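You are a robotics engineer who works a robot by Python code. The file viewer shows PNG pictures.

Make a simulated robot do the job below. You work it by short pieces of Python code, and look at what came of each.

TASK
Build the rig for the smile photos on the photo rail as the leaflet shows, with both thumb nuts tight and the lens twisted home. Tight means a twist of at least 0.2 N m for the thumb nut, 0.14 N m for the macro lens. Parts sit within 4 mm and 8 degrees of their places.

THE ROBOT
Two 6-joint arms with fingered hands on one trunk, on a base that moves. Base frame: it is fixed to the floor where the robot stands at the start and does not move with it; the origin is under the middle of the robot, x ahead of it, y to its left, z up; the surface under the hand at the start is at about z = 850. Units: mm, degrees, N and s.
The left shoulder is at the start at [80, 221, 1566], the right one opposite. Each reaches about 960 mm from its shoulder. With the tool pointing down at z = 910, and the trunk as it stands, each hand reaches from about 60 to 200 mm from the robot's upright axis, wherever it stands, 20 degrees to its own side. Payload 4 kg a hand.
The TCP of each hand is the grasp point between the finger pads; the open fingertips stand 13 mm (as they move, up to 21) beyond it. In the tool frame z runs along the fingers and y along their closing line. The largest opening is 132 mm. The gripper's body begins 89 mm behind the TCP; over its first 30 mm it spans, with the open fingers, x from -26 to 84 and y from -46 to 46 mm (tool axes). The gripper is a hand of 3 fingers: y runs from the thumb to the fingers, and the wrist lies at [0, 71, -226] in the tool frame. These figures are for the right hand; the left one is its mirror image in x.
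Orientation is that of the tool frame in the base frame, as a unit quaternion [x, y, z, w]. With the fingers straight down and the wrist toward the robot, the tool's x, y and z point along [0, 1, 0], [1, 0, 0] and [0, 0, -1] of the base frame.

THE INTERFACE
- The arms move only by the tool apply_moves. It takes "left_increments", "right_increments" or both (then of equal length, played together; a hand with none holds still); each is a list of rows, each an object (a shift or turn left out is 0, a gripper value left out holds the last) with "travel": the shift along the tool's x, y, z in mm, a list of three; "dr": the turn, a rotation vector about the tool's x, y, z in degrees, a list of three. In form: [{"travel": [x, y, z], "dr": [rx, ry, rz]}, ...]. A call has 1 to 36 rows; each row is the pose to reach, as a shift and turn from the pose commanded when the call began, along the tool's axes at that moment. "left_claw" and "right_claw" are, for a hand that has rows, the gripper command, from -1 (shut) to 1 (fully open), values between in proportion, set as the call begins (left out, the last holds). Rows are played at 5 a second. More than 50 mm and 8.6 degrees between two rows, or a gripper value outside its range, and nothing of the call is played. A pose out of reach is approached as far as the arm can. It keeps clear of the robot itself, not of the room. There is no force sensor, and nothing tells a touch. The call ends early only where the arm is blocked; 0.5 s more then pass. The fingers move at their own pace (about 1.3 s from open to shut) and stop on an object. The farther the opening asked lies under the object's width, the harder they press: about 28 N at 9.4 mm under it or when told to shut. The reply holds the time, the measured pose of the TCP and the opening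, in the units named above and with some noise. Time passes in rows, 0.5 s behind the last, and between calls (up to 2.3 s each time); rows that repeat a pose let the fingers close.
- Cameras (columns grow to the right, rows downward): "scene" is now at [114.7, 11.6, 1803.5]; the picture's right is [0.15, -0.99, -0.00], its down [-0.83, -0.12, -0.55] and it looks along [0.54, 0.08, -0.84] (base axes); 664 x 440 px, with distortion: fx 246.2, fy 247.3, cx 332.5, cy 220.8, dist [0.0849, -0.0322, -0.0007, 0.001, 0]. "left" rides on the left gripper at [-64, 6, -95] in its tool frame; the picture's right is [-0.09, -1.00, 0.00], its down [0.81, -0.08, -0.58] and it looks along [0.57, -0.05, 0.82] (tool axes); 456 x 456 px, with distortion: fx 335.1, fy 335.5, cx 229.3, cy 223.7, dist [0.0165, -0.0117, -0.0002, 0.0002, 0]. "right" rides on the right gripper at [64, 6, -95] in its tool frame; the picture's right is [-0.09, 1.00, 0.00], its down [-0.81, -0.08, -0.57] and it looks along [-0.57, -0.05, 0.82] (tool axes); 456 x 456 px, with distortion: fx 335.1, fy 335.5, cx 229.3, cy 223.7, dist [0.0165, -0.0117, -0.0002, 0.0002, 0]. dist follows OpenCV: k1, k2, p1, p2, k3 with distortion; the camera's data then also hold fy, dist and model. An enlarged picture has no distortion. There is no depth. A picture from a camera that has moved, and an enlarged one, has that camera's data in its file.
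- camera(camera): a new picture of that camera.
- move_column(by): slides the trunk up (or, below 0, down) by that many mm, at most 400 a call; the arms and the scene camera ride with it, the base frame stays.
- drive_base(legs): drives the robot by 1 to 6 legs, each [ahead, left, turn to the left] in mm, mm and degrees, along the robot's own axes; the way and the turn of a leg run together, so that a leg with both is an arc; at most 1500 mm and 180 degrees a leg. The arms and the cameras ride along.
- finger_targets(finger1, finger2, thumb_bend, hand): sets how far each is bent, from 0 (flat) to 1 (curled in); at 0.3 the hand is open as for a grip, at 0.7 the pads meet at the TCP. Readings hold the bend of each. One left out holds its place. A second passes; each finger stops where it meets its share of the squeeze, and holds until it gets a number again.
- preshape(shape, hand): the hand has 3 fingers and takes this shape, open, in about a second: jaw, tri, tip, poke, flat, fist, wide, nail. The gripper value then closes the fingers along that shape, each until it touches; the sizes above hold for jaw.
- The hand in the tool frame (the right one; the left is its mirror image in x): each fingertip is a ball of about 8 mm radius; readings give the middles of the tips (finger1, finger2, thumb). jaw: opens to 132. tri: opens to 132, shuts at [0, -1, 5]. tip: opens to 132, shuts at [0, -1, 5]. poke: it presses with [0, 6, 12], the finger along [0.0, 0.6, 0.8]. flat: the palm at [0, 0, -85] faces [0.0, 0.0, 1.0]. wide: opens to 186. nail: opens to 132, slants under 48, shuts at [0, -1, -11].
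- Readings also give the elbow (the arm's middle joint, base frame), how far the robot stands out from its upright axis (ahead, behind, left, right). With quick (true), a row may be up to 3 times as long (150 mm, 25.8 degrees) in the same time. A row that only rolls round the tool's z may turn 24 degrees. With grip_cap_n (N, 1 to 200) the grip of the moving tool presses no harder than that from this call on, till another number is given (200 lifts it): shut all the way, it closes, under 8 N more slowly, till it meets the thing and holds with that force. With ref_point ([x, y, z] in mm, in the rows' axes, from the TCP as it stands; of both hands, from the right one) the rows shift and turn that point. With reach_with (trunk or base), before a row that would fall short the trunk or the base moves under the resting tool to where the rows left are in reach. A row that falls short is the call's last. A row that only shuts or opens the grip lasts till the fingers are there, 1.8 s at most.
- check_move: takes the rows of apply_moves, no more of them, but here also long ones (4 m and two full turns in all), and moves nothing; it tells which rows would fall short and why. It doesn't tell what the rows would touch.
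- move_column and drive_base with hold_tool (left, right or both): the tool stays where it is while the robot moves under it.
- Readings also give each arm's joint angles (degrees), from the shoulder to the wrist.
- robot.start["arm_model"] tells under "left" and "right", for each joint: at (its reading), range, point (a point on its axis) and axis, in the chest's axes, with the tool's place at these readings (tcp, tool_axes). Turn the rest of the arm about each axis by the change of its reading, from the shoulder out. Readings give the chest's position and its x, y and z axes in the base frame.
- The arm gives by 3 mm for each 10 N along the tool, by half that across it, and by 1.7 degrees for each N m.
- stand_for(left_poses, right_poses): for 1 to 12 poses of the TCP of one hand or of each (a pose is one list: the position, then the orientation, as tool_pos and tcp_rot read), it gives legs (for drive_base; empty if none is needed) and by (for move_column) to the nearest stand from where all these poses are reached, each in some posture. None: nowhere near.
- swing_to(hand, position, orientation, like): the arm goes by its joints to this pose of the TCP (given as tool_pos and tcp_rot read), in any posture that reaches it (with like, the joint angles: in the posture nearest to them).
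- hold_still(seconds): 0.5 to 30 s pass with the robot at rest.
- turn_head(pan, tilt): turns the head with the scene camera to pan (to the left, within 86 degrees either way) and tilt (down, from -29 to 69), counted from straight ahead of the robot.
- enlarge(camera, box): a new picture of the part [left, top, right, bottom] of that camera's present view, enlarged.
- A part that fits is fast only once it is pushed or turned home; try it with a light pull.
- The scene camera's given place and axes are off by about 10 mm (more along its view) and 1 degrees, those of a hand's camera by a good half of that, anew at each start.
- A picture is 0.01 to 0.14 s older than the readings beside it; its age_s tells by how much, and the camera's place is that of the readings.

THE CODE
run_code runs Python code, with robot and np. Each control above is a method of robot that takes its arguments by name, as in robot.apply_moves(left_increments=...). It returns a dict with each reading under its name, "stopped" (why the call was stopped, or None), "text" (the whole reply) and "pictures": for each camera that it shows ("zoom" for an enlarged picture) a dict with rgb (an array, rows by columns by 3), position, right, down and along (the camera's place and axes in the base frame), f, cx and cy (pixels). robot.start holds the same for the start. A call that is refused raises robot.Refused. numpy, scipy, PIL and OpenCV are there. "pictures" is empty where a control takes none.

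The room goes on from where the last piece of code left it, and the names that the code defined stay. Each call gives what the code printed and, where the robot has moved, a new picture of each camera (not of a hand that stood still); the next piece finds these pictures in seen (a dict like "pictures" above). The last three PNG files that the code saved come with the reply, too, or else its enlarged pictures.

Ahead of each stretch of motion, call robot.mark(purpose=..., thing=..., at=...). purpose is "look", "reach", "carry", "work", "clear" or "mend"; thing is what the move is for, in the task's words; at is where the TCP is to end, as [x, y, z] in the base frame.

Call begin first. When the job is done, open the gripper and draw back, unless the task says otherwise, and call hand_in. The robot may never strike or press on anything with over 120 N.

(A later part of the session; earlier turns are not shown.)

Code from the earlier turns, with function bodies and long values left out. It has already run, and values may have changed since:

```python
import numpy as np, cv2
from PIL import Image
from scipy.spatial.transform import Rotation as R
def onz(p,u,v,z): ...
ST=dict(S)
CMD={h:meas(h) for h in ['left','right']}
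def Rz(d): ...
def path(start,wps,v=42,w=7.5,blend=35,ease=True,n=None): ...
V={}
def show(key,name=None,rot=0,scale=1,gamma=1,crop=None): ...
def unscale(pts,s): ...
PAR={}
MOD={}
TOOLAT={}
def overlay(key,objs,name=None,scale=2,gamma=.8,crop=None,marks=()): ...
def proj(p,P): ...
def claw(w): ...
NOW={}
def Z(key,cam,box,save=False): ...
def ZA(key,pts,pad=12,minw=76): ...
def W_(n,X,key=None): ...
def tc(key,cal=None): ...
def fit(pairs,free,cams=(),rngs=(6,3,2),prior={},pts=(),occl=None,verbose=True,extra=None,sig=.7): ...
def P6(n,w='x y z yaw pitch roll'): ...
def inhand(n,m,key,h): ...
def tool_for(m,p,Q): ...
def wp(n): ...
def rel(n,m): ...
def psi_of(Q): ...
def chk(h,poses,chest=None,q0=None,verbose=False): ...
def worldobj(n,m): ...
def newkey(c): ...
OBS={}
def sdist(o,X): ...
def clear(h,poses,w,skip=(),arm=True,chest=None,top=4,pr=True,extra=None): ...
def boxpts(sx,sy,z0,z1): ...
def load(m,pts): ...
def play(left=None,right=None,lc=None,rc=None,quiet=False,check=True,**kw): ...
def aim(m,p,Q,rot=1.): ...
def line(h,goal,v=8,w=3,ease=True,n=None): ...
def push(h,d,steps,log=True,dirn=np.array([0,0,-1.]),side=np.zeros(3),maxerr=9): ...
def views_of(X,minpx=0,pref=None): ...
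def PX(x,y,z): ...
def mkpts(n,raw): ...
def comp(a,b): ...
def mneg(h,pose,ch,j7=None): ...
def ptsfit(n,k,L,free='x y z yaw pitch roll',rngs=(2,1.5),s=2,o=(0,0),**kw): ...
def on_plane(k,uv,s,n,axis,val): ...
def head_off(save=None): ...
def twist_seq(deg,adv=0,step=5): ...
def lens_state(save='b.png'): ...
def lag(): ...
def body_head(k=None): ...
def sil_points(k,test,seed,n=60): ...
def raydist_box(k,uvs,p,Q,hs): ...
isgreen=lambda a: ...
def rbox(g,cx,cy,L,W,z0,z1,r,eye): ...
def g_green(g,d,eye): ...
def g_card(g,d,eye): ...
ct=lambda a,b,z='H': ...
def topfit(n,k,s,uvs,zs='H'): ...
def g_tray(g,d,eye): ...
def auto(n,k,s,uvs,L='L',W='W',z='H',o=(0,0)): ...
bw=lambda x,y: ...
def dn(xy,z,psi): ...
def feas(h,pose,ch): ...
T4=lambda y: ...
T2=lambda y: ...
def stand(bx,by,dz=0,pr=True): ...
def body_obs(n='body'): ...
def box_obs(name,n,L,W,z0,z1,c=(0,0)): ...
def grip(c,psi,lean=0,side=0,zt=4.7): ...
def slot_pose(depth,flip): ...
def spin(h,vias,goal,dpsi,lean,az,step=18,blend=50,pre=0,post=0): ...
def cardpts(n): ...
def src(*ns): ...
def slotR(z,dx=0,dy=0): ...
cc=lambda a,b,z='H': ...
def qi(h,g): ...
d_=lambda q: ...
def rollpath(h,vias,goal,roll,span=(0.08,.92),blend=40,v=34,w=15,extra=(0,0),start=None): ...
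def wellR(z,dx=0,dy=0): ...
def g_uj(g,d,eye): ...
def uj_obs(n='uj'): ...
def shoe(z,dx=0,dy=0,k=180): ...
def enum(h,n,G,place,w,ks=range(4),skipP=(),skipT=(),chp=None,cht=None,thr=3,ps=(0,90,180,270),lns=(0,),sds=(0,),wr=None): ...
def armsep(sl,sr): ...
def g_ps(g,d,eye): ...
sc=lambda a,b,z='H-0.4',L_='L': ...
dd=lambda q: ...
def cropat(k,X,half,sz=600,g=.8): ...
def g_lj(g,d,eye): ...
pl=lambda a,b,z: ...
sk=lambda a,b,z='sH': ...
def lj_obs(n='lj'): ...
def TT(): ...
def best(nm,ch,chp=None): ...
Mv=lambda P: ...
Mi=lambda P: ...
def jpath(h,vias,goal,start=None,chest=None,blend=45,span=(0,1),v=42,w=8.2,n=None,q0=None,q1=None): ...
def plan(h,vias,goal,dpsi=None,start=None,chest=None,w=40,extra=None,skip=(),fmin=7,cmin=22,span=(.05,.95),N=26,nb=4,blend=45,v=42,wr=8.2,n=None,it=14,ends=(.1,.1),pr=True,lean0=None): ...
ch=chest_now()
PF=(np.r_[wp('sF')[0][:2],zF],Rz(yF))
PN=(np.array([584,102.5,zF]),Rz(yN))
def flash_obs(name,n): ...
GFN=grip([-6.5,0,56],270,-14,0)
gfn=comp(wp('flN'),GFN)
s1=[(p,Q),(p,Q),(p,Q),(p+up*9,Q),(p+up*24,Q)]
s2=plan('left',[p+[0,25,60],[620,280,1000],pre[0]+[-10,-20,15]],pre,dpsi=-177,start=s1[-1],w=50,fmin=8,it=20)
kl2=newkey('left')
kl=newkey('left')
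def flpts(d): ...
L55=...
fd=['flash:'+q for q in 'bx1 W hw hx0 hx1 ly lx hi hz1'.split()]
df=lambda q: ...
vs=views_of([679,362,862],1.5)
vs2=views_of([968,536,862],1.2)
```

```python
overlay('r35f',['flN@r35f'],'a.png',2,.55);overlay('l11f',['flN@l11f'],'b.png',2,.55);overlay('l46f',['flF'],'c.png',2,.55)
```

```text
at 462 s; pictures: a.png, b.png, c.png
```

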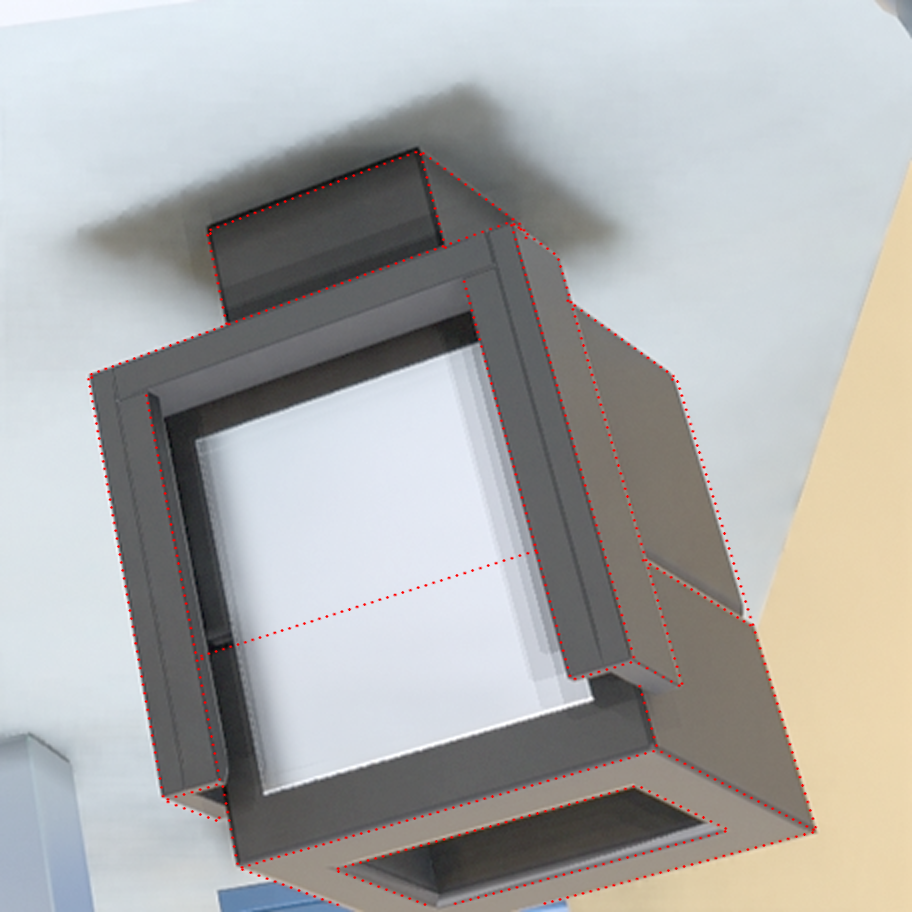

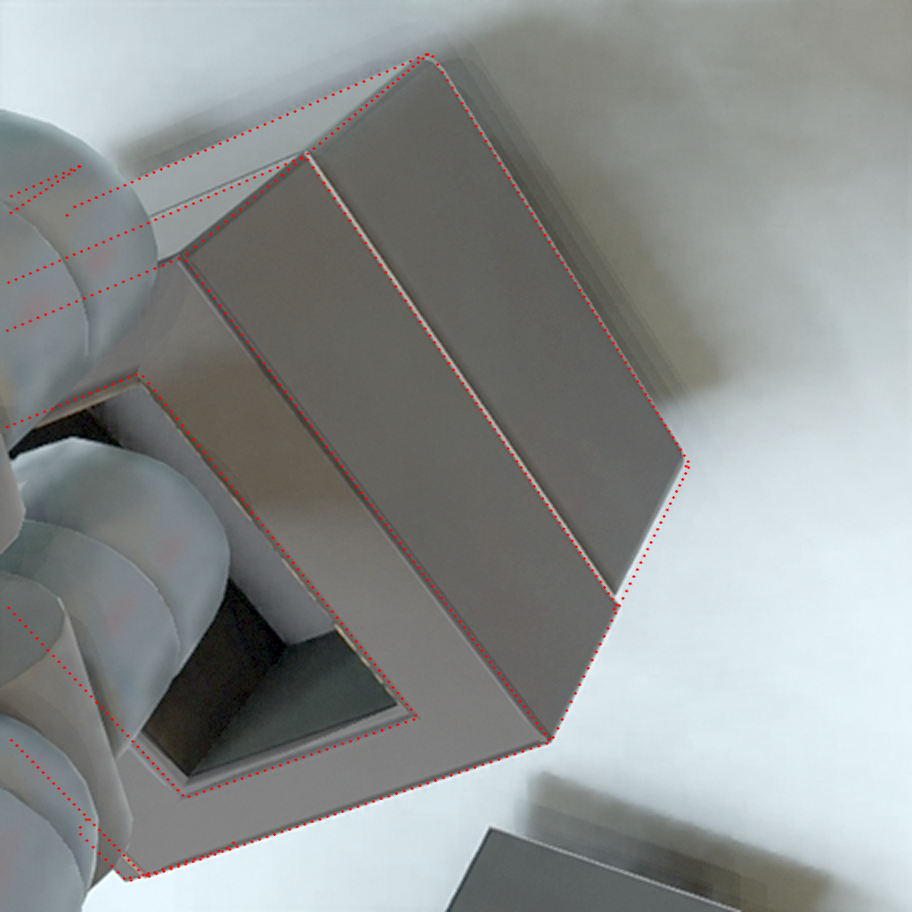

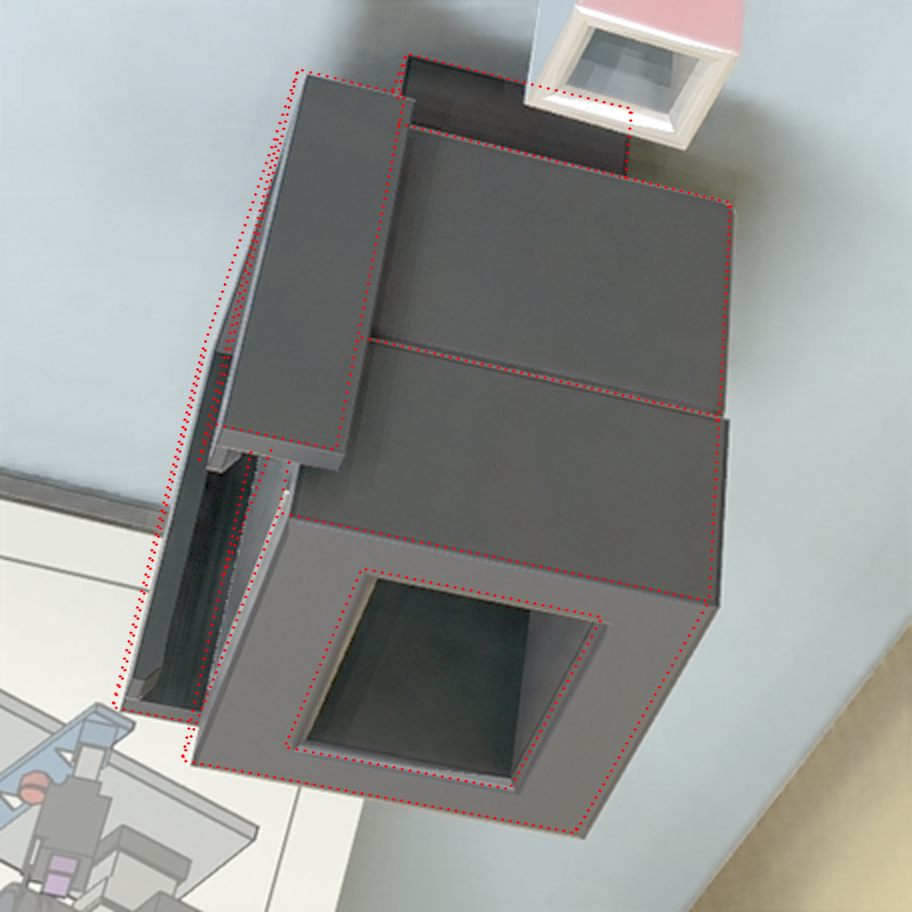

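```python
gfn=comp(wp('flN'),GFN);flash_obs('flashN','flN')
sl=line('left',(gfn[0]+[1.2,.5,.2],gfn[1]),v=15);chk('left',sl);clear('left',sl,66)
play(left=sl,quiet=True);print(NOW['left'][0]-gfn[0])
kl=newkey('left');ZA(kl,W_('flN',boxpts(54,54,0,70)),pad=25);overlay(kl,['flN'],'a.png',2,.55)
```

```text
left rows 5 min margin 12 at 0 max step 2 elbow 200 minJ4 107 end q [   7.5  -30.     0.   107.5  -29.2  -43.1 -155.9]
clear left [('flashN', (7.9, 'f0', 4)), ('flashNh', (8.0, 'f0', 4)), ('body', (42.1, 'box0', 4)), ('orgW', (43.4, 'box0', 4))]
[-1.3  0.8 -0.2]
at 463 s; pictures: scene, left, a.png
```

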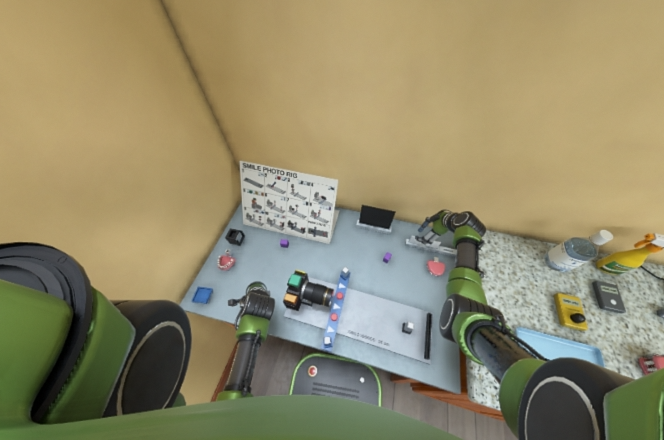

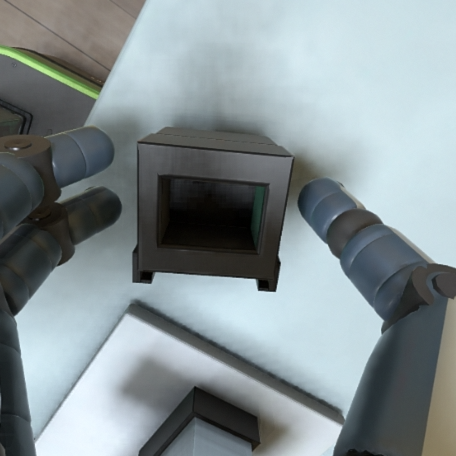

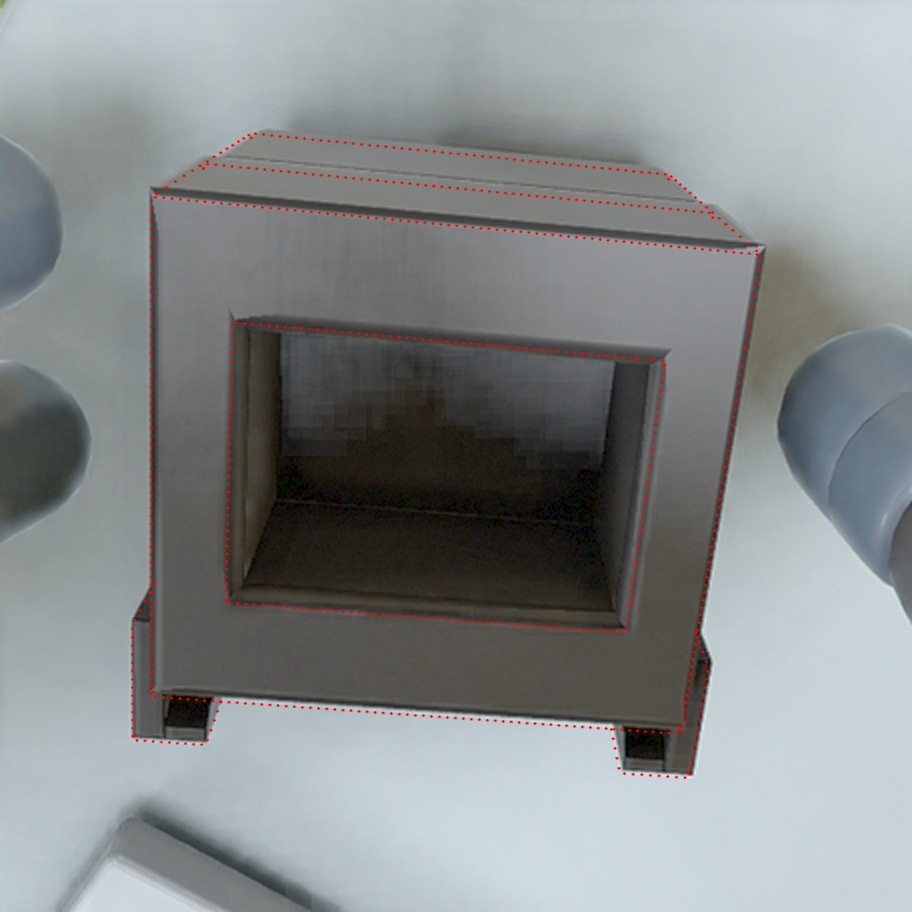

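```python
play(left=[(CMD['left'][0]+[.7,0,0],CMD['left'][1])],lc=claw(47.7-14));print(ST['left_fingertips'])
kl=newkey('left');ZA(kl,W_('flN',boxpts(54,54,0,70)),pad=12);overlay(kl,['flN'],'a.png',2,.55)
```

```text
left pos [676.1 367.6 910.9] err [-3.5  0.   0. ] rot err [0.12, -0.11, 0.08] w 43.7 t 464.1
[[-12.7, 29.9, 4.8], [12.3, 30.1, 5.3], [-0.1, -27.6, 2.8]]
at 464 s; pictures: scene, left, a.png
```

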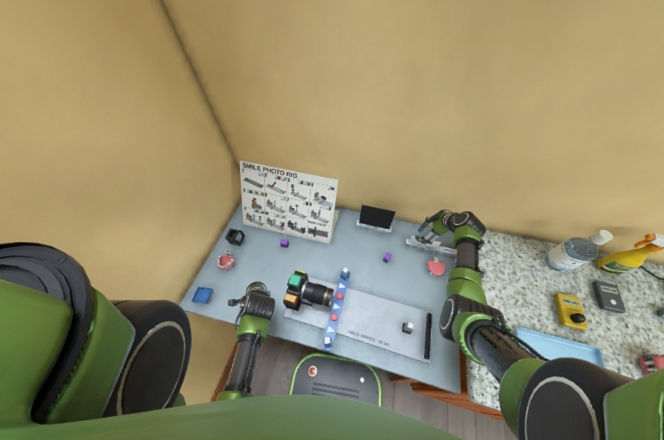

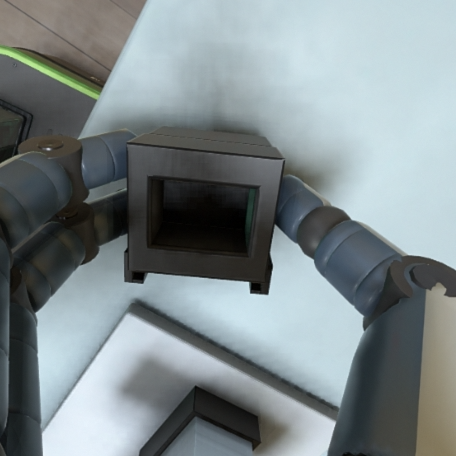

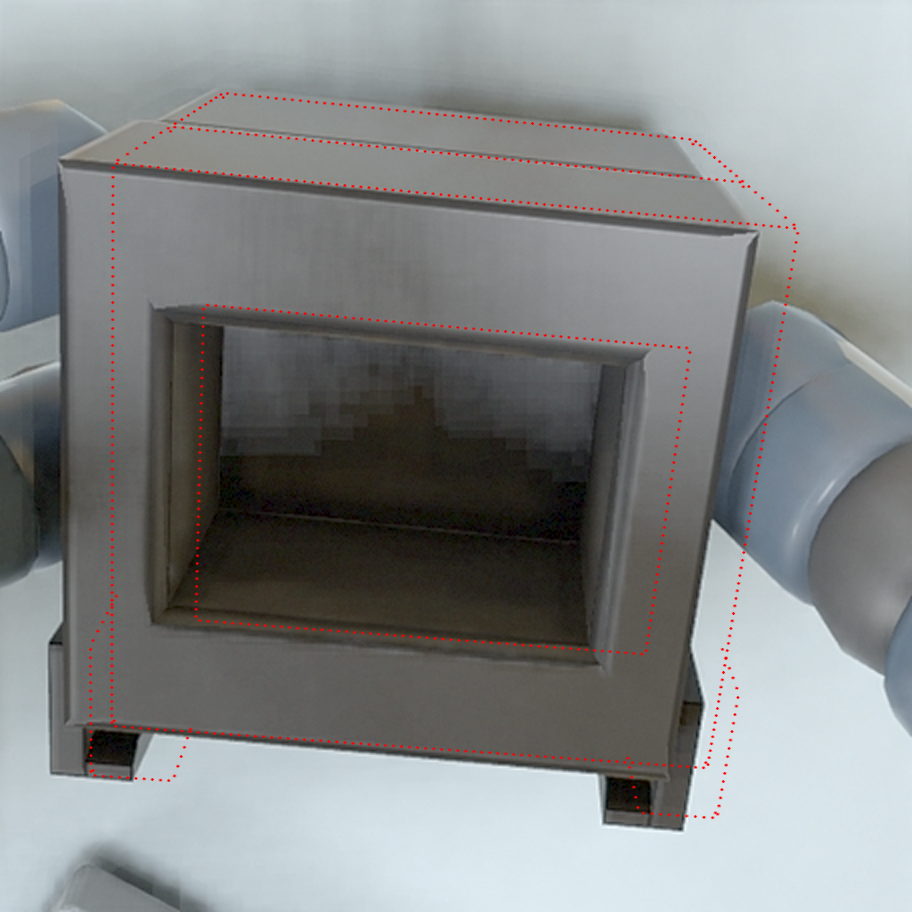

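```python
inhand('flN','fH',kl,'left')
Lf=flpts(dict(tbm=(58,159),tbp=(760,233),tfm=(65,724),tfp=(668,779),bbm=(215,89),bbp=(668,134),hfm=(50,772),hfp=(683,831),lpm=(133,779),lpp=(604,823),hbm=(50,643),hbp=(703,703)))
ptsfit('fH',kl,Lf,rngs=None,verbose=2);print(rel('fH','flN'))
print((proj(tc(kl),W_('fH',[l[0](df) for l in Lf]))*2+.5-np.array([l[1:] for l in Lf])).T)
OBS.pop('flashN',None);OBS.pop('flashNh',None)
FLP=np.vstack([boxpts(44.4,47.9,19,69.5)+[-2.8,0,0],boxpts(28.5,28.5,0,19),boxpts(12.9,54,17,63.4)+[21,0,0]])
ldl=load('fH',FLP);topN=871.5+67.3
g1=tool_for('fH',*comp((np.r_[PN[0][:2],topN+14],PN[1]),(np.array([-88,0,0.]),np.eye(3))));g2=tool_for('fH',np.r_[PN[0][:2],topN+5],PN[1]);print(qi('left',g1),qi('left',g2))
q0=CMD['left'][0]
sl=plan('left',[q0+[-3,-3,45],[590,290,1005]],g1,w=44,extra=ldl,fmin=8,cmin=25,v=34)
print(np.array([np.r_[p_,psi_of(Q_),np.degrees(np.arccos(-Q_[2,2]))] for p_,Q_ in sl]).round());clear('left',path(g1,[g2]),44,extra=ldl,arm=False)
```

```text
fH.x=20.11(0.30)  fH.y=-0.16(0.27)  fH.z=56.19(0.21)  fH.yaw=0.24(0.16)  fH.pitch=13.58(0.26)  fH.roll=181.81(0.26)
(array([-0.5, -1.1,  1.4]), array([-0.1,  0.5,  1.9]))
[[  3.6  -3.6   1.9  -0.8 -10.1  12.5   0.5  -0.9  -0.8  -1.4  -1.3   0.6]
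 [  0.6  -1.5  -0.5  -1.6  -1.5   3.8   1.4  -1.7   1.6  -0.8   0.4   0.4]]
([-65.0, -34.0, 0.0, 127.0, -40.0, -98.0, -106.0], 16.5) ([-67.0, -19.0, 0.0, 117.0, -40.0, -103.0, -107.0], 12.0)
left rows 9 min margin 15 at 0 max step 12 elbow 201 minJ4 111 end q [ -65.   -33.7    0.   127.   -40.1  -98.5 -106.1]
clear left [('orgW', (27.1, 't1', 3)), ('body', (29.9, 't1', 3)), ('table', (38.5, 'load', 0))]
[[ 678.  366.  927. -163.   14.]
 [ 663.  349.  949. -163.   15.]
 [ 644.  327.  962. -163.   15.]
 [ 625.  304.  975. -164.   15.]
 [ 607.  281.  988. -164.   14.]
 [ 591.  254.  998. -165.   14.]
 [ 578.  226. 1005. -166.   14.]
 [ 566.  205. 1011. -166.   14.]
 [ 563.  195. 1012. -166.   14.]]
clear left [('postN', (4.7, 'load', 3)), ('g_bsN', (52.8, 'load', 3)), ('orgW', (57.5, 't1', 0)), ('bodylens', (57.6, 't1', 3))]
at 464 s; pictures: none, as the robot has not moved
```

```python
robot.mark(purpose='carry',thing='near flash',at=[float(x) for x in g2[0]-[0,0,24]])
play(left=sl)
kl=newkey('left');Z(kl,'left',[0,0,456,456]);overlay(kl,['pN','sN','fH','bar'],'a.png',2,.7)
kl2=newkey('left');ZA(kl2,np.vstack([W_('sN',boxpts(30,30,0,24)),W_('pN',boxpts(20,20,0,67))]),pad=14);overlay(kl2,['sN','pN'],'b.png',2,.7)
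```

```text
left pos [ 560.3  193.2 1010.3] err [-2.9 -1.3 -1.8] rot err [-0.04, -0.14, 0.06] w 43.7 t 466.6
at 467 s; pictures: scene, left, a.png, b.png
```

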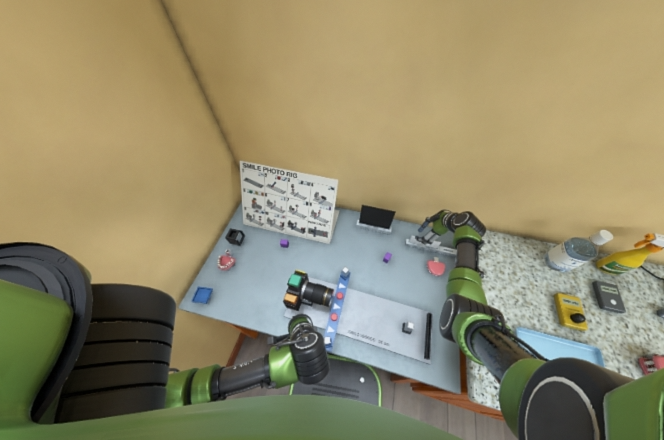

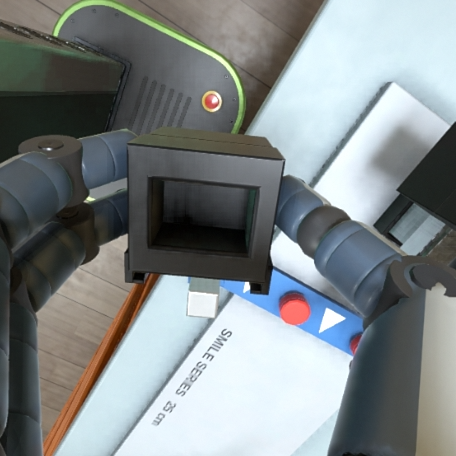

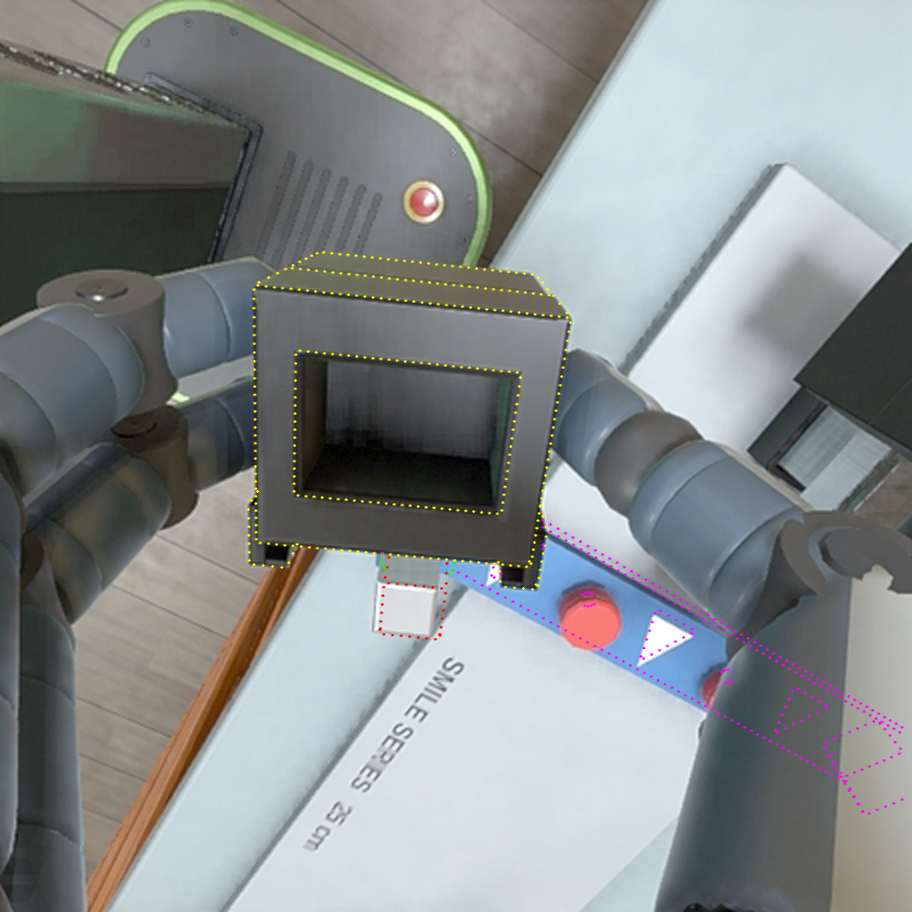

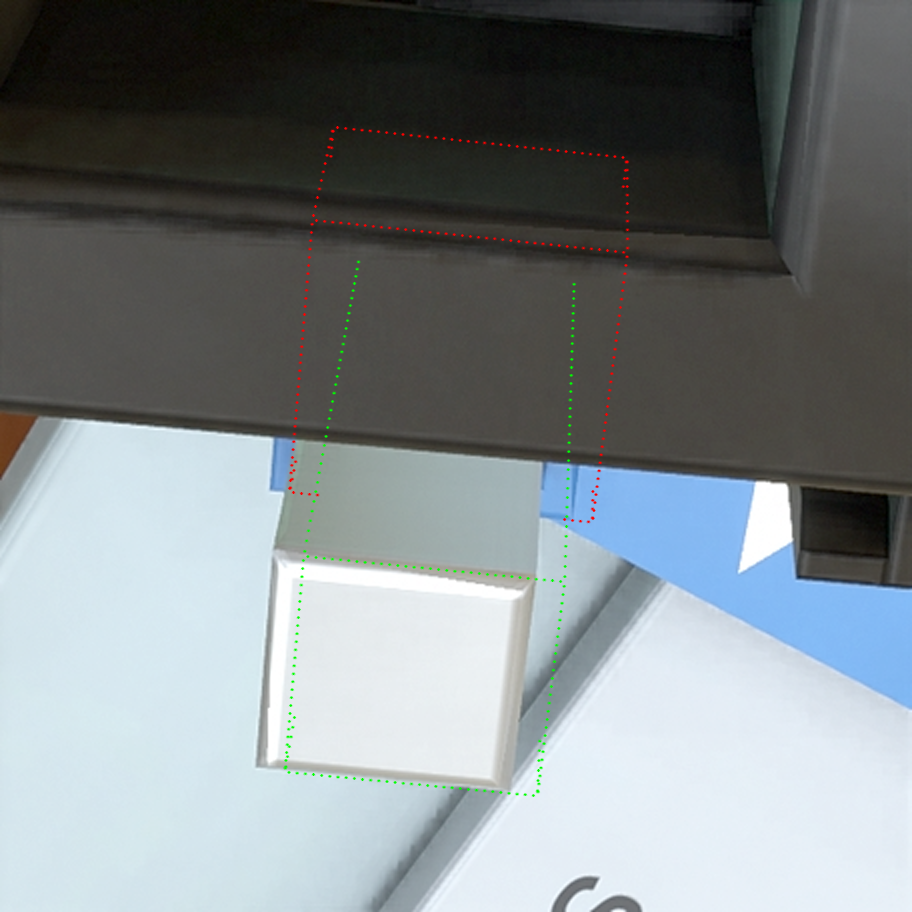

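```python
worldobj('pN','pNw')
Lp=auto('pNw',kl2,2,[(273,549),(537,575),(510,791),(256,767)],z=66.9)
ptsfit('pNw',kl2,Lp,free='x y z yaw',rngs=None,prior={'pNw.z':1.2},verbose=2)
Z('l56t','left',[130,310,270,450]);Z('l56n','left',[240,260,380,400]);V['l56']=V[kl];TOOLAT['l56']=TOOLAT[kl]
def ortho(k,c,half,z,res=.25):
    n=int(2*half/res);g=(np.arange(n)-n/2)*res;X,Y=np.meshgrid(c[0]+g,c[1]+g);uv=proj(tc(k),np.c_[X.ravel(),Y.ravel(),np.full(n*n,z)]).astype(np.float32).reshape(n,n,2)
    return cv2.remap(cv2.cvtColor(V[k]['rgb'],cv2.COLOR_RGB2GRAY).astype(np.float32),uv[...,0],uv[...,1],cv2.INTER_LINEAR)
def shift(k1,k2,c,half,z,res=.25,save=None):
    A=ortho(k1,c,half,z,res);B=ortho(k2,c,half+6,z,res);m=cv2.matchTemplate(B,A,cv2.TM_CCOEFF_NORMED);_,v,_,l=cv2.minMaxLoc(m)
    if save: Image.fromarray(np.hstack([cv2.resize(A,B.shape[::-1]),B]).clip(0,255).astype(np.uint8)).save(save)
    return (np.array(l)*res-6),v
ctext=onz(tc('l56'),213,352,863.5);print(ctext)
def onpost(n,dz,yaw): p,Q=wp(n);return np.r_[p[:2],p[2]+67.3+dz]-Rz(yaw)@[.4,0,0],Rz(yaw)
g=aim('fH',*onpost('pNw',5,PAR['pNw.yaw']+180));print(qi('left',g),g[0])
sl=path(CMD['left'],[(g[0]+[-3,10,7],g[1]),g],v=24,blend=10);chk('left',sl)
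play(left=sl);print(rel('fH','pNw'))
kl=newkey('left');Z(kl,'left',[0,0,456,456]);overlay(kl,['pNw','fH','bar'],'a.png',2,.7)
```

```text
pNw.x=582.14(0.18)  pNw.y=101.56(0.68)  pNw.z=872.45(0.97)  pNw.yaw=103.10(0.51)
[620.2  -0.1 863.5]
([-67.0, -20.0, 0.0, 117.0, -40.0, -103.0, -108.0], 12.2) [ 585.1  109.8 1005.9]
left rows 6 min margin 12 at 4 max step 3 elbow 315 minJ4 117 end q [ -67.2  -19.6    0.   117.3  -40.5 -102.8 -107.9]
left pos [ 582.3  110.  1004.6] err [-2.8  0.2 -1.2] rot err [0.05, -0.14, -0.17] w 43.7 t 469.0
(array([ 1.9, -0.4, 72.8]), array([179.8,   0.1,   0. ]))
at 469 s; pictures: scene, left, a.png
```

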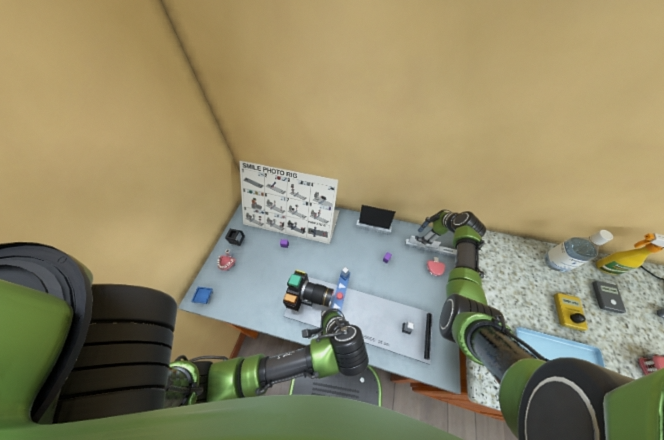

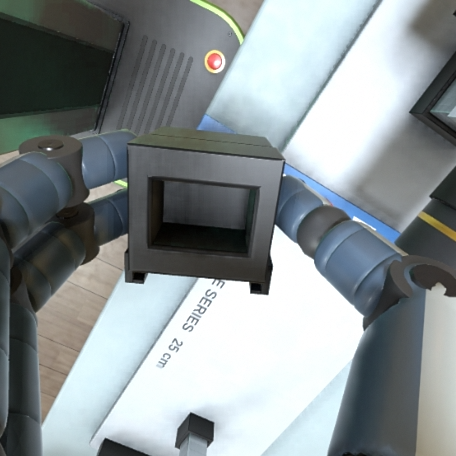

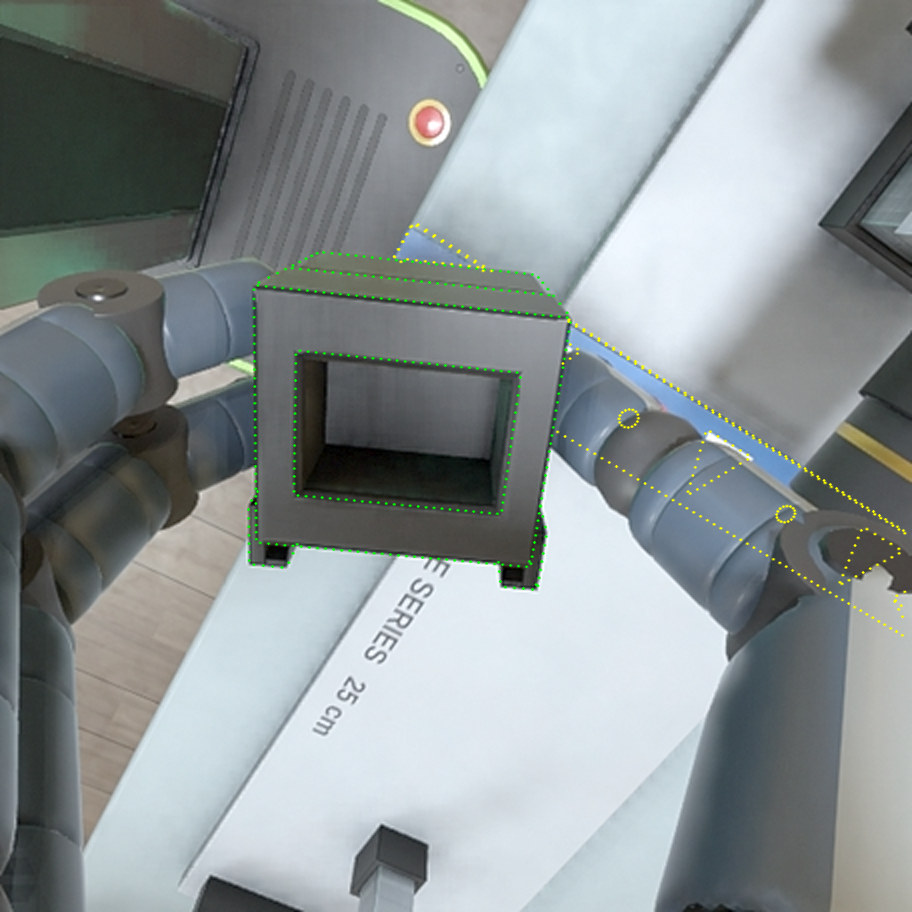

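```python
kb=newkey('left');Z(kb,'left',[180,95,260,175]);show(kb,'a.png',0,2,.7)
kt=newkey('left');Z(kt,'left',[130,270,270,410])
c=onz(tc(kt),*proj(tc(kt),onz(tc(kl),203,312,863.5))[0],863.5)
print(shift('l56t',kt,c[:2],13,863.5,save='b.png'))
print([k for k in V if k.startswith('l_26')])
for k in ('l_266','l_267','l_268'):
    if k in V: print(k,tc(k)['position'],V[k]['f'])
```

```text
(array([1. , 2.8]), 0.9908043146133423)
['l_26', 'l_260', 'l_262', 'l_264', 'l_266', 'l_268', 'l_269']
l_266 [ 569.4  111.8 1076.5] 1139.0
l_268 [ 569.4  111.8 1076.5] 2012.3
at 469 s; pictures: a.png, b.png
```

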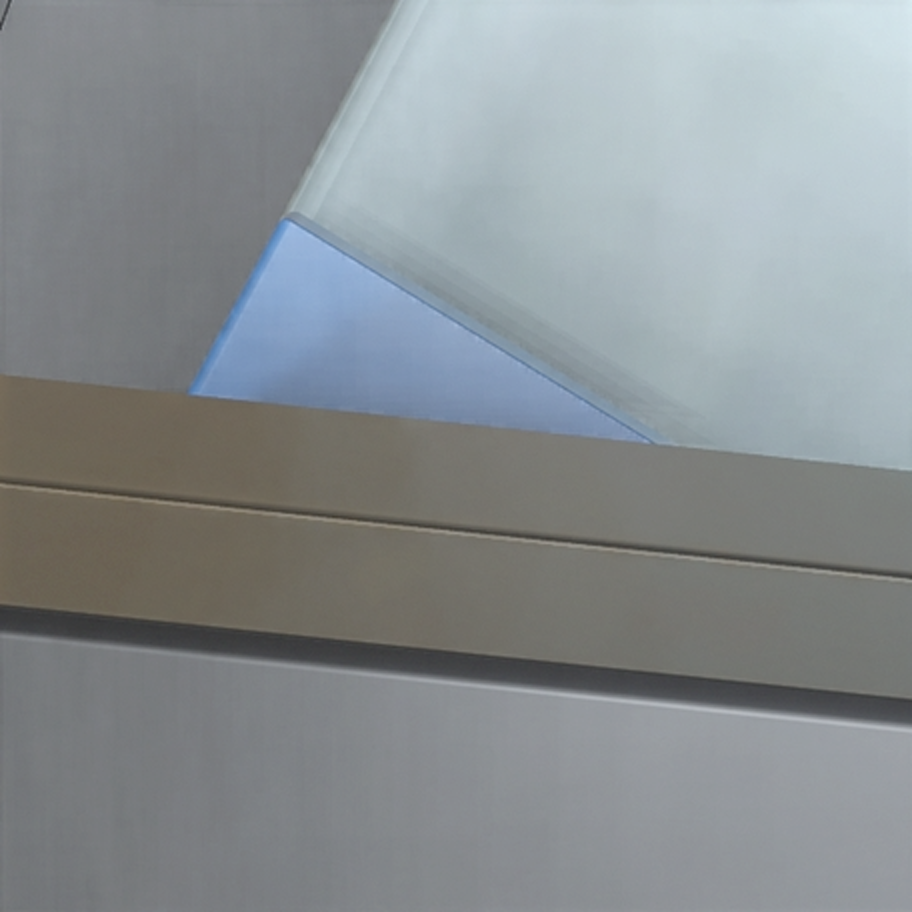

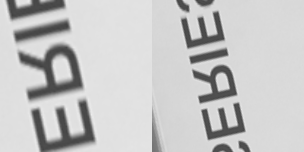

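```python
c0=on_plane('l_269',(674,871),2,'sN',2,-0.3);print(c0)
c1=onz(tc(kb),*unscale((284,217),2),871.2);sock=c1[:2]-(wp('sN')[1]@c0)[:2];print('socket by corner',sock,'post by text',wp('pNw')[0][:2]+[1,2.8],'foot now',W_('fH',[.4,0,0]))
```

```text
[26.5 11.9 -0.3]
socket by corner [583.8 103. ] post by text [583.1 104.4] foot now [582.2 103.1 945.3]
at 469 s; pictures: none, as the robot has not moved
```

```python
push('left',None,[3,8],side=np.array([1.1,.6,0]),maxerr=2)
print(W_('fH',[.4,0,0]))
kl=newkey('left');Z(kl,'left',[110,110,310,310]);overlay(kl,['fH'],'a.png',2,.7)
```

```text
cmd 1002.9 meas 1003.6 give 0.8 err [-2.2 -1.5  0.8] w 43.7 [[-12.7, 29.9, 4.8], [12.3, 30.1, 5.3], [-0.1, -27.6, 2.8]]
cmd 994.9 meas 994.4 give -0.5 err [-1.9 -1.6 -0.5] w 43.7 [[-12.7, 29.9, 4.8], [12.3, 30.1, 5.3], [0.1, -29.6, 2.7]]
[584.1 102.1 935. ]
at 470 s; pictures: scene, left, a.png
```

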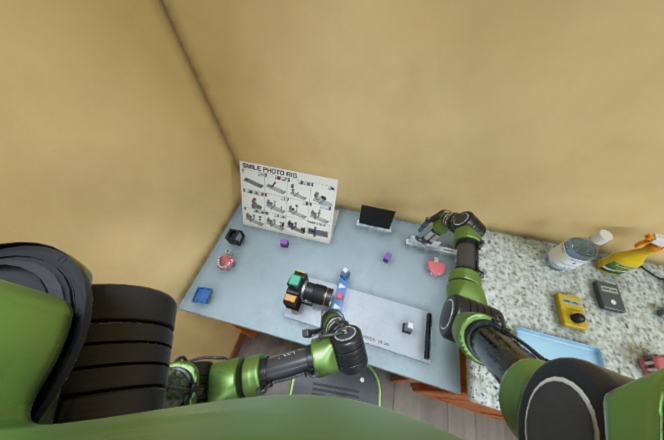

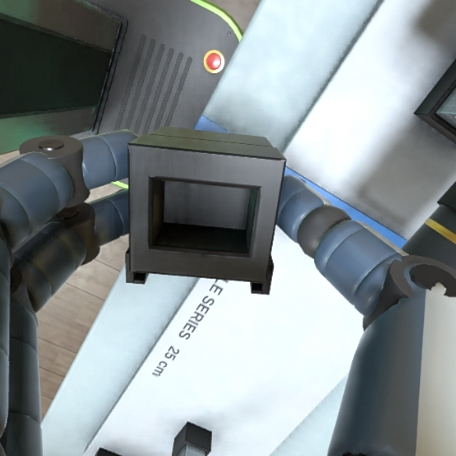

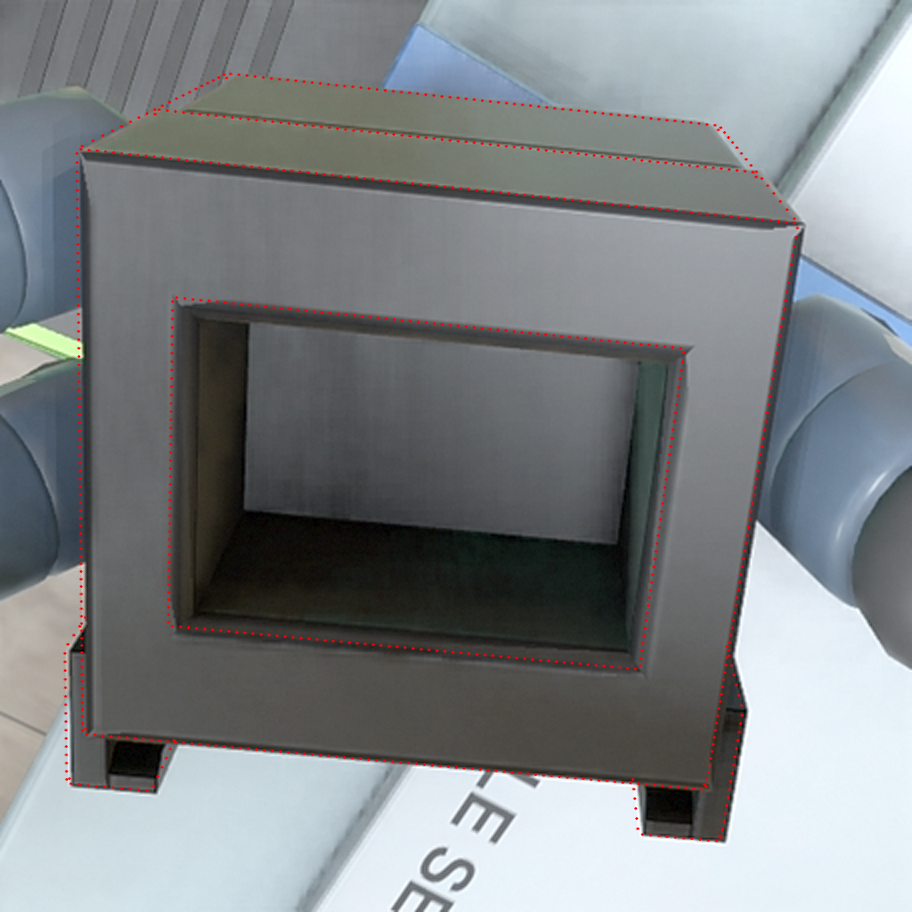

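```python
p,Q=CMD['left'];play(left=[(p+[0,0,-dz],Q) for dz in (3,8,12.5,14.5)]);print(W_('fH',[.4,0,0]),ST['left_fingertips'])
kl=newkey('left');Z(kl,'left',[110,110,310,310]);overlay(kl,['fH'],'a.png',2,.7)
```

```text
left pos [583.7 109.7 981.2] err [-2.5 -0.8  0.9] rot err [0.05, -0.09, -0.17] w 43.7 t 471.3
[583.5 102.8 921.9] [[-12.7, 29.9, 4.8], [12.3, 30.1, 5.3], [0.1, -29.6, 2.7]]
at 471 s; pictures: scene, left, a.png
```

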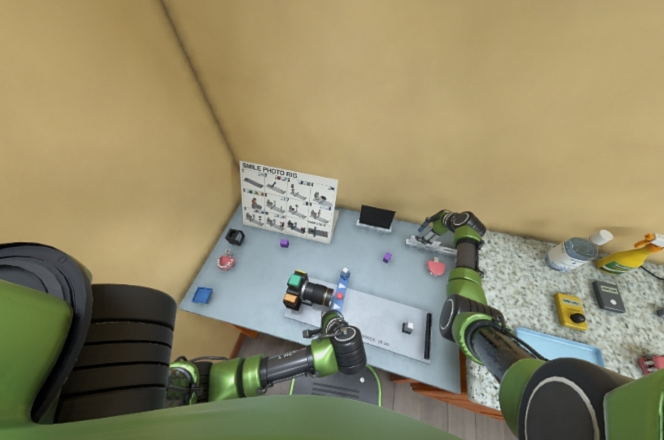

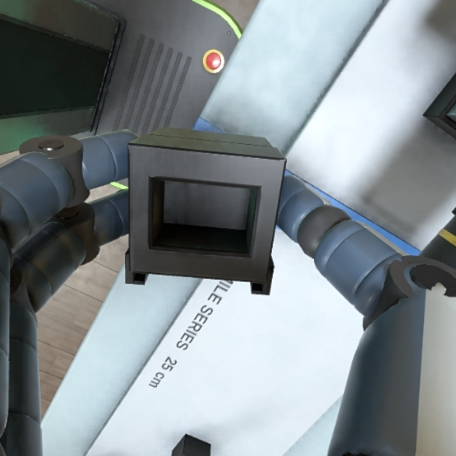

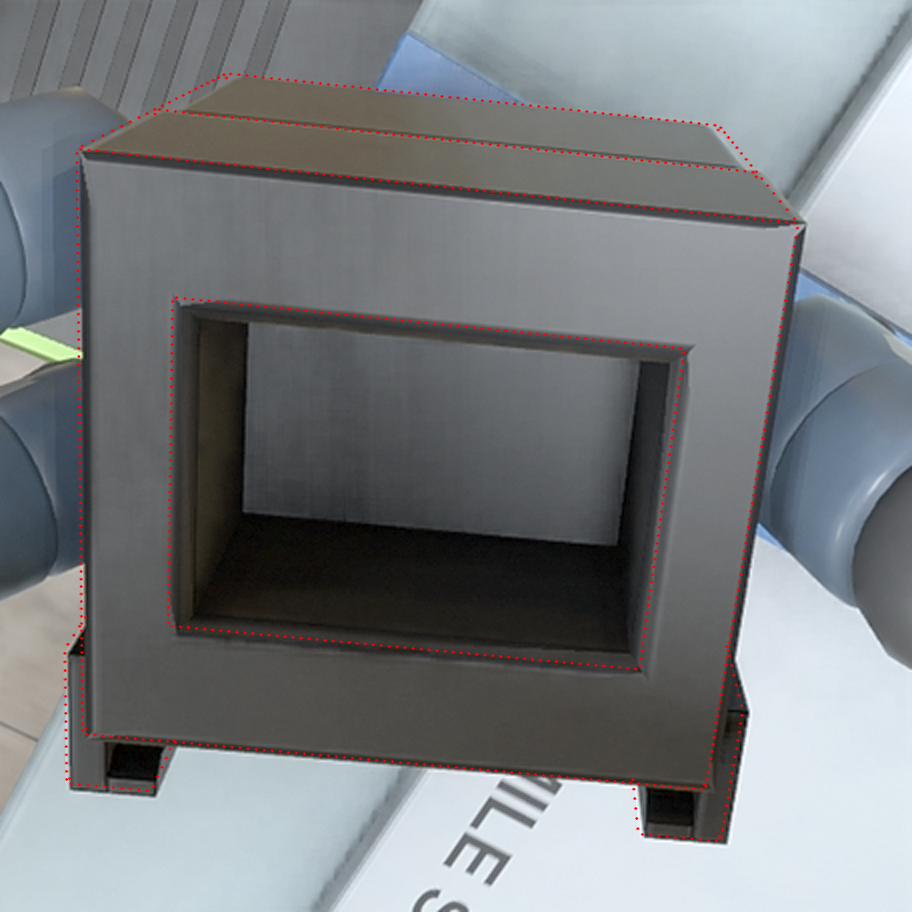

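```python
worldobj('fH','flN');PAR['flN.pitch']=PAR['flN.roll']=0;PAR['flN.z']=920.3;flash_obs('flashN','flN')
for ln,sd in ((10,8),(12,5),(14,6)):
    GFF=grip([-6.5,0,56],270,ln,sd);gff=comp(wp('flF'),GFF);pre=(gff[0]+[0,0,42],gff[1]);gp=comp(PF,GFF);print(ln,sd,qi('left',gff),qi('left',pre)[1],qi('left',gp),qi('left',(gp[0]+[0,0,35],gp[1]))[1]);clear('left',[gff],66,skip=('flashF',))
print(OBS['wallL'],OBS['leaflet'])
kf=newkey('scene');ZA(kf,np.array([[850,500,850],[1040,640,850],[1000,480,930]]),pad=6);overlay(kf,['flF','lj'],'a.png',1.5,.7)
```

```text
10 8 ([41.0, 29.0, 0.0, 41.0, 53.0, -50.0, 110.0], np.float64(29.2)) 43.2 ([-19.0, -5.0, 0.0, 99.0, 24.0, -49.0, 161.0], 11.2) 8.3
clear left [('wallL', (5.6, 'cam0', 0)), ('ljaw7', (9.5, 'f1', 0)), ('ljaw5', (35.2, 'f1', 0)), ('ljaw', (37.9, 'f1', 0))]
12 5 ([40.0, 32.0, 0.0, 36.0, 51.0, -51.0, 112.0], np.float64(23.6)) 39.3 ([-18.0, -3.0, 0.0, 97.0, 25.0, -53.0, 162.0], 10.2) 7.4
clear left [('wallL', (1.9, 'cam0', 0)), ('ljaw7', (11.3, 'f1', 0)), ('ljaw5', (37.0, 'f1', 0)), ('ljaw', (39.7, 'f1', 0))]
14 6 ([41.0, 34.0, 0.0, 32.0, 55.0, -52.0, 109.0], np.float64(19.8)) 37.1 ([-17.0, -4.0, 0.0, 97.0, 28.0, -53.0, 160.0], 12.4) 9.1
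clear left [('wallL', (-1.4, 'cam0', 0)), ('ljaw7', (10.6, 'f1', 0)), ('ljaw5', (36.0, 'f1', 0)), ('ljaw', (38.6, 'f1', 0))]
('b', array([ 900.,  690., 1250.]), array([1500.,   20., 1250.]), array([[ 1. ,  0.2,  0. ],
       [-0.2,  1. ,  0. ],
       [ 0. ,  0. ,  1. ]])) ('b', array([1062.,  325., 1010.]), array([  2. , 210. , 167.5]), array([[ 1. ,  0.2,  0.3],
       [-0.2,  1. , -0. ],
       [-0.3,  0. ,  1. ]]))
at 471 s; pictures: a.png
```

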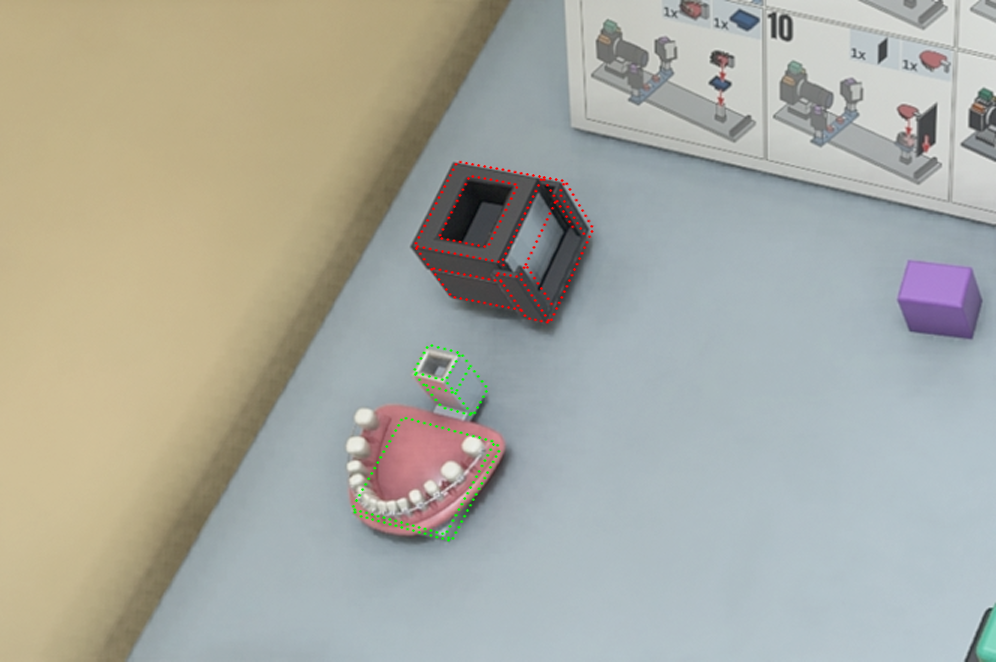

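```python
c=dict(tc('l56'));tp,T=TOOLAT['l56']['left'];tp2=np.array([650.6,547.8,1004.0]);T2=R.from_quat([0.935,-0.085,-0.345,0.005]).as_matrix()
M=T2@T.T;c['position']=tp2+M@(c['position']-tp)
for k_ in ('right','down','along'): c[k_]=M@c[k_]
print(c['position'],c['f'])
for uv in ((297,0),(279,180)):
    X=onz(c,*uv,0);print(X,'distance to model wall',sdist(OBS['wallL'],np.array([[X[0],X[1],900]])))
for uv in ((305,0),(286,180)):
    X=onz(c,*uv,80);print(X,sdist(OBS['wallL'],np.array([[X[0],X[1],900]])))
for k_,uv in (('l53',(297,0)),('l53',(332,456))):
    X=onz(tc(k_),*uv,850);print('table edge',X,sdist(OBS['wallL'],X[None]))
```

```text
[ 669.7  553.1 1119.9] 336.8
[-202.5  868.1    0. ] distance to model wall [15.5]
[438.  743.1   0. ] distance to model wall [16.]
[-138.1  871.9   80. ] [-0.5]
[456.3 751.4  80. ] [4.4]
table edge [696.4 681.9 850. ] [26.8]
table edge [971.  625.3 850. ] [30.]
at 471 s; pictures: none, as the robot has not moved
```

```python
for ln,sd in ((2,10),(4,9),(4,11),(5,9)):
    GFF=grip([-6,0,57.5],270,ln,sd);gff=comp(wp('flF'),GFF);pre=(gff[0]+[0,0,42],gff[1]);gp=comp(PF,GFF);print(ln,sd,qi('left',gff),qi('left',pre)[1],qi('left',gp),qi('left',(gp[0]+[0,0,26],gp[1]))[1]);clear('left',[gff],64,skip=('flashF',),top=2)
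```

```text
2 10 ([39.0, 22.0, 0.0, 53.0, 49.0, -45.0, 112.0], np.float64(40.7)) 52.0 ([-24.0, -8.0, 0.0, 101.0, 12.0, -44.0, 167.0], 4.9) 3.7
clear left [('ljaw7', (9.0, 'f1', 0)), ('wallL', (21.2, 'cam0', 0))]
4 9 ([39.0, 23.0, 0.0, 50.0, 49.0, -47.0, 112.0], np.float64(38.3)) 50.1 ([-22.0, -7.0, 0.0, 101.0, 15.0, -46.0, 166.0], 6.4) 5.0
clear left [('ljaw7', (9.9, 'f1', 0)), ('wallL', (17.2, 'cam0', 0))]
4 11 ([40.0, 22.0, 0.0, 51.0, 52.0, -47.0, 110.0], np.float64(39.0)) 50.7 ([-22.0, -8.0, 0.0, 101.0, 16.0, -44.0, 164.0], 7.7) 6.1
clear left [('ljaw7', (8.5, 'f1', 0)), ('wallL', (17.4, 'cam0', 0))]
5 9 ([39.0, 24.0, 0.0, 49.0, 50.0, -48.0, 112.0], np.float64(37.2)) 49.2 ([-22.0, -7.0, 0.0, 100.0, 17.0, -46.0, 165.0], 7.4) 5.8
clear left [('ljaw7', (10.0, 'f1', 0)), ('wallL', (15.3, 'cam0', 0))]
at 471 s; pictures: none, as the robot has not moved
```

```python
GFF=grip([-6,0,57.5],270,4,10);gff=comp(wp('flF'),GFF);pre=(gff[0]+[0,0,45],gff[1])
p,Q=CMD['left'];up=np.array([0,0,1.])
s1=[(p,Q),(p,Q),(p,Q),(p+up*9,Q),(p+up*24,Q)];clear('left',s1[2:],62,top=3)
s2=plan('left',[p+[0,15,70],[700,330,1090],pre[0]+[-30,-30,40]],pre,dpsi=-382+360-360,start=s1[-1],w=64,fmin=8,it=20,lean0=(20,20)) if False else None
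print(psi_of(Q),psi_of(pre[1]),mneg('left',(p,Q),ch),mneg('left',pre,ch))
```

```text
clear left [('flashN', (3.0, 'f0', 0)), ('flashNh', (4.9, 'f0', 1)), ('postN', (35.1, 'f0', 0))]
-166.72538693550263 172.00126882538245 [ -66.9  -19.6    0.   113.   -40.   -99.4 -105.3] [ 39.4  19.9   0.   63.1  44.7 -53.1 120. ]
at 471 s; pictures: none, as the robot has not moved
```

```python
s2=plan('left',[p+[5,15,75],[720,330,1100],pre[0]+[-40,-40,40]],pre,dpsi=339,start=s1[-1],w=66,fmin=8,it=25,lean0=(35,25),wr=17,N=30)
print(np.array([np.r_[p_,psi_of(Q_),np.degrees(np.arccos(-Q_[2,2]))] for p_,Q_ in s2]).round())
```

```text
left rows 24 min margin 8 at 1 max step 13 elbow 204 minJ4 63 end q [ 39.5  19.9   0.   63.1  44.7 -53.2 119.9]
clear left [('wallL', (17.3, 'cam0', 22)), ('gW', (20.3, 'f0', 5)), ('flashF', (21.5, 'f0', 22))]
[[ 588.  116. 1024. -167.   14.]
 [ 598.  140. 1047. -156.    9.]
 [ 615.  175. 1052. -141.    4.]
 [ 633.  207. 1054. -125.    6.]
 [ 649.  236. 1055. -110.   11.]
 [ 665.  262. 1057.  -94.   17.]
 [ 680.  286. 1058.  -79.   22.]
 [ 696.  309. 1060.  -64.   27.]
 [ 712.  332. 1061.  -50.   32.]
 [ 729.  353. 1060.  -35.   36.]
 [ 749.  373. 1054.  -19.   38.]
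 [ 771.  389. 1042.   -1.   40.]
 [ 792.  403. 1028.   19.   39.]
 [ 813.  415. 1016.   40.   38.]
 [ 833.  428. 1006.   60.   35.]
 [ 851.  439.  998.   77.   32.]
 [ 868.  450.  993.   93.   27.]
 [ 884.  462.  989.  108.   23.]
 [ 900.  473.  987.  123.   18.]
 [ 916.  486.  986.  137.   12.]
 [ 931.  501.  984.  152.    8.]
 [ 945.  517.  980.  167.   10.]
 [ 961.  534.  966.  172.   11.]
 [ 969.  542.  957.  172.   11.]]
at 471 s; pictures: none, as the robot has not moved
```

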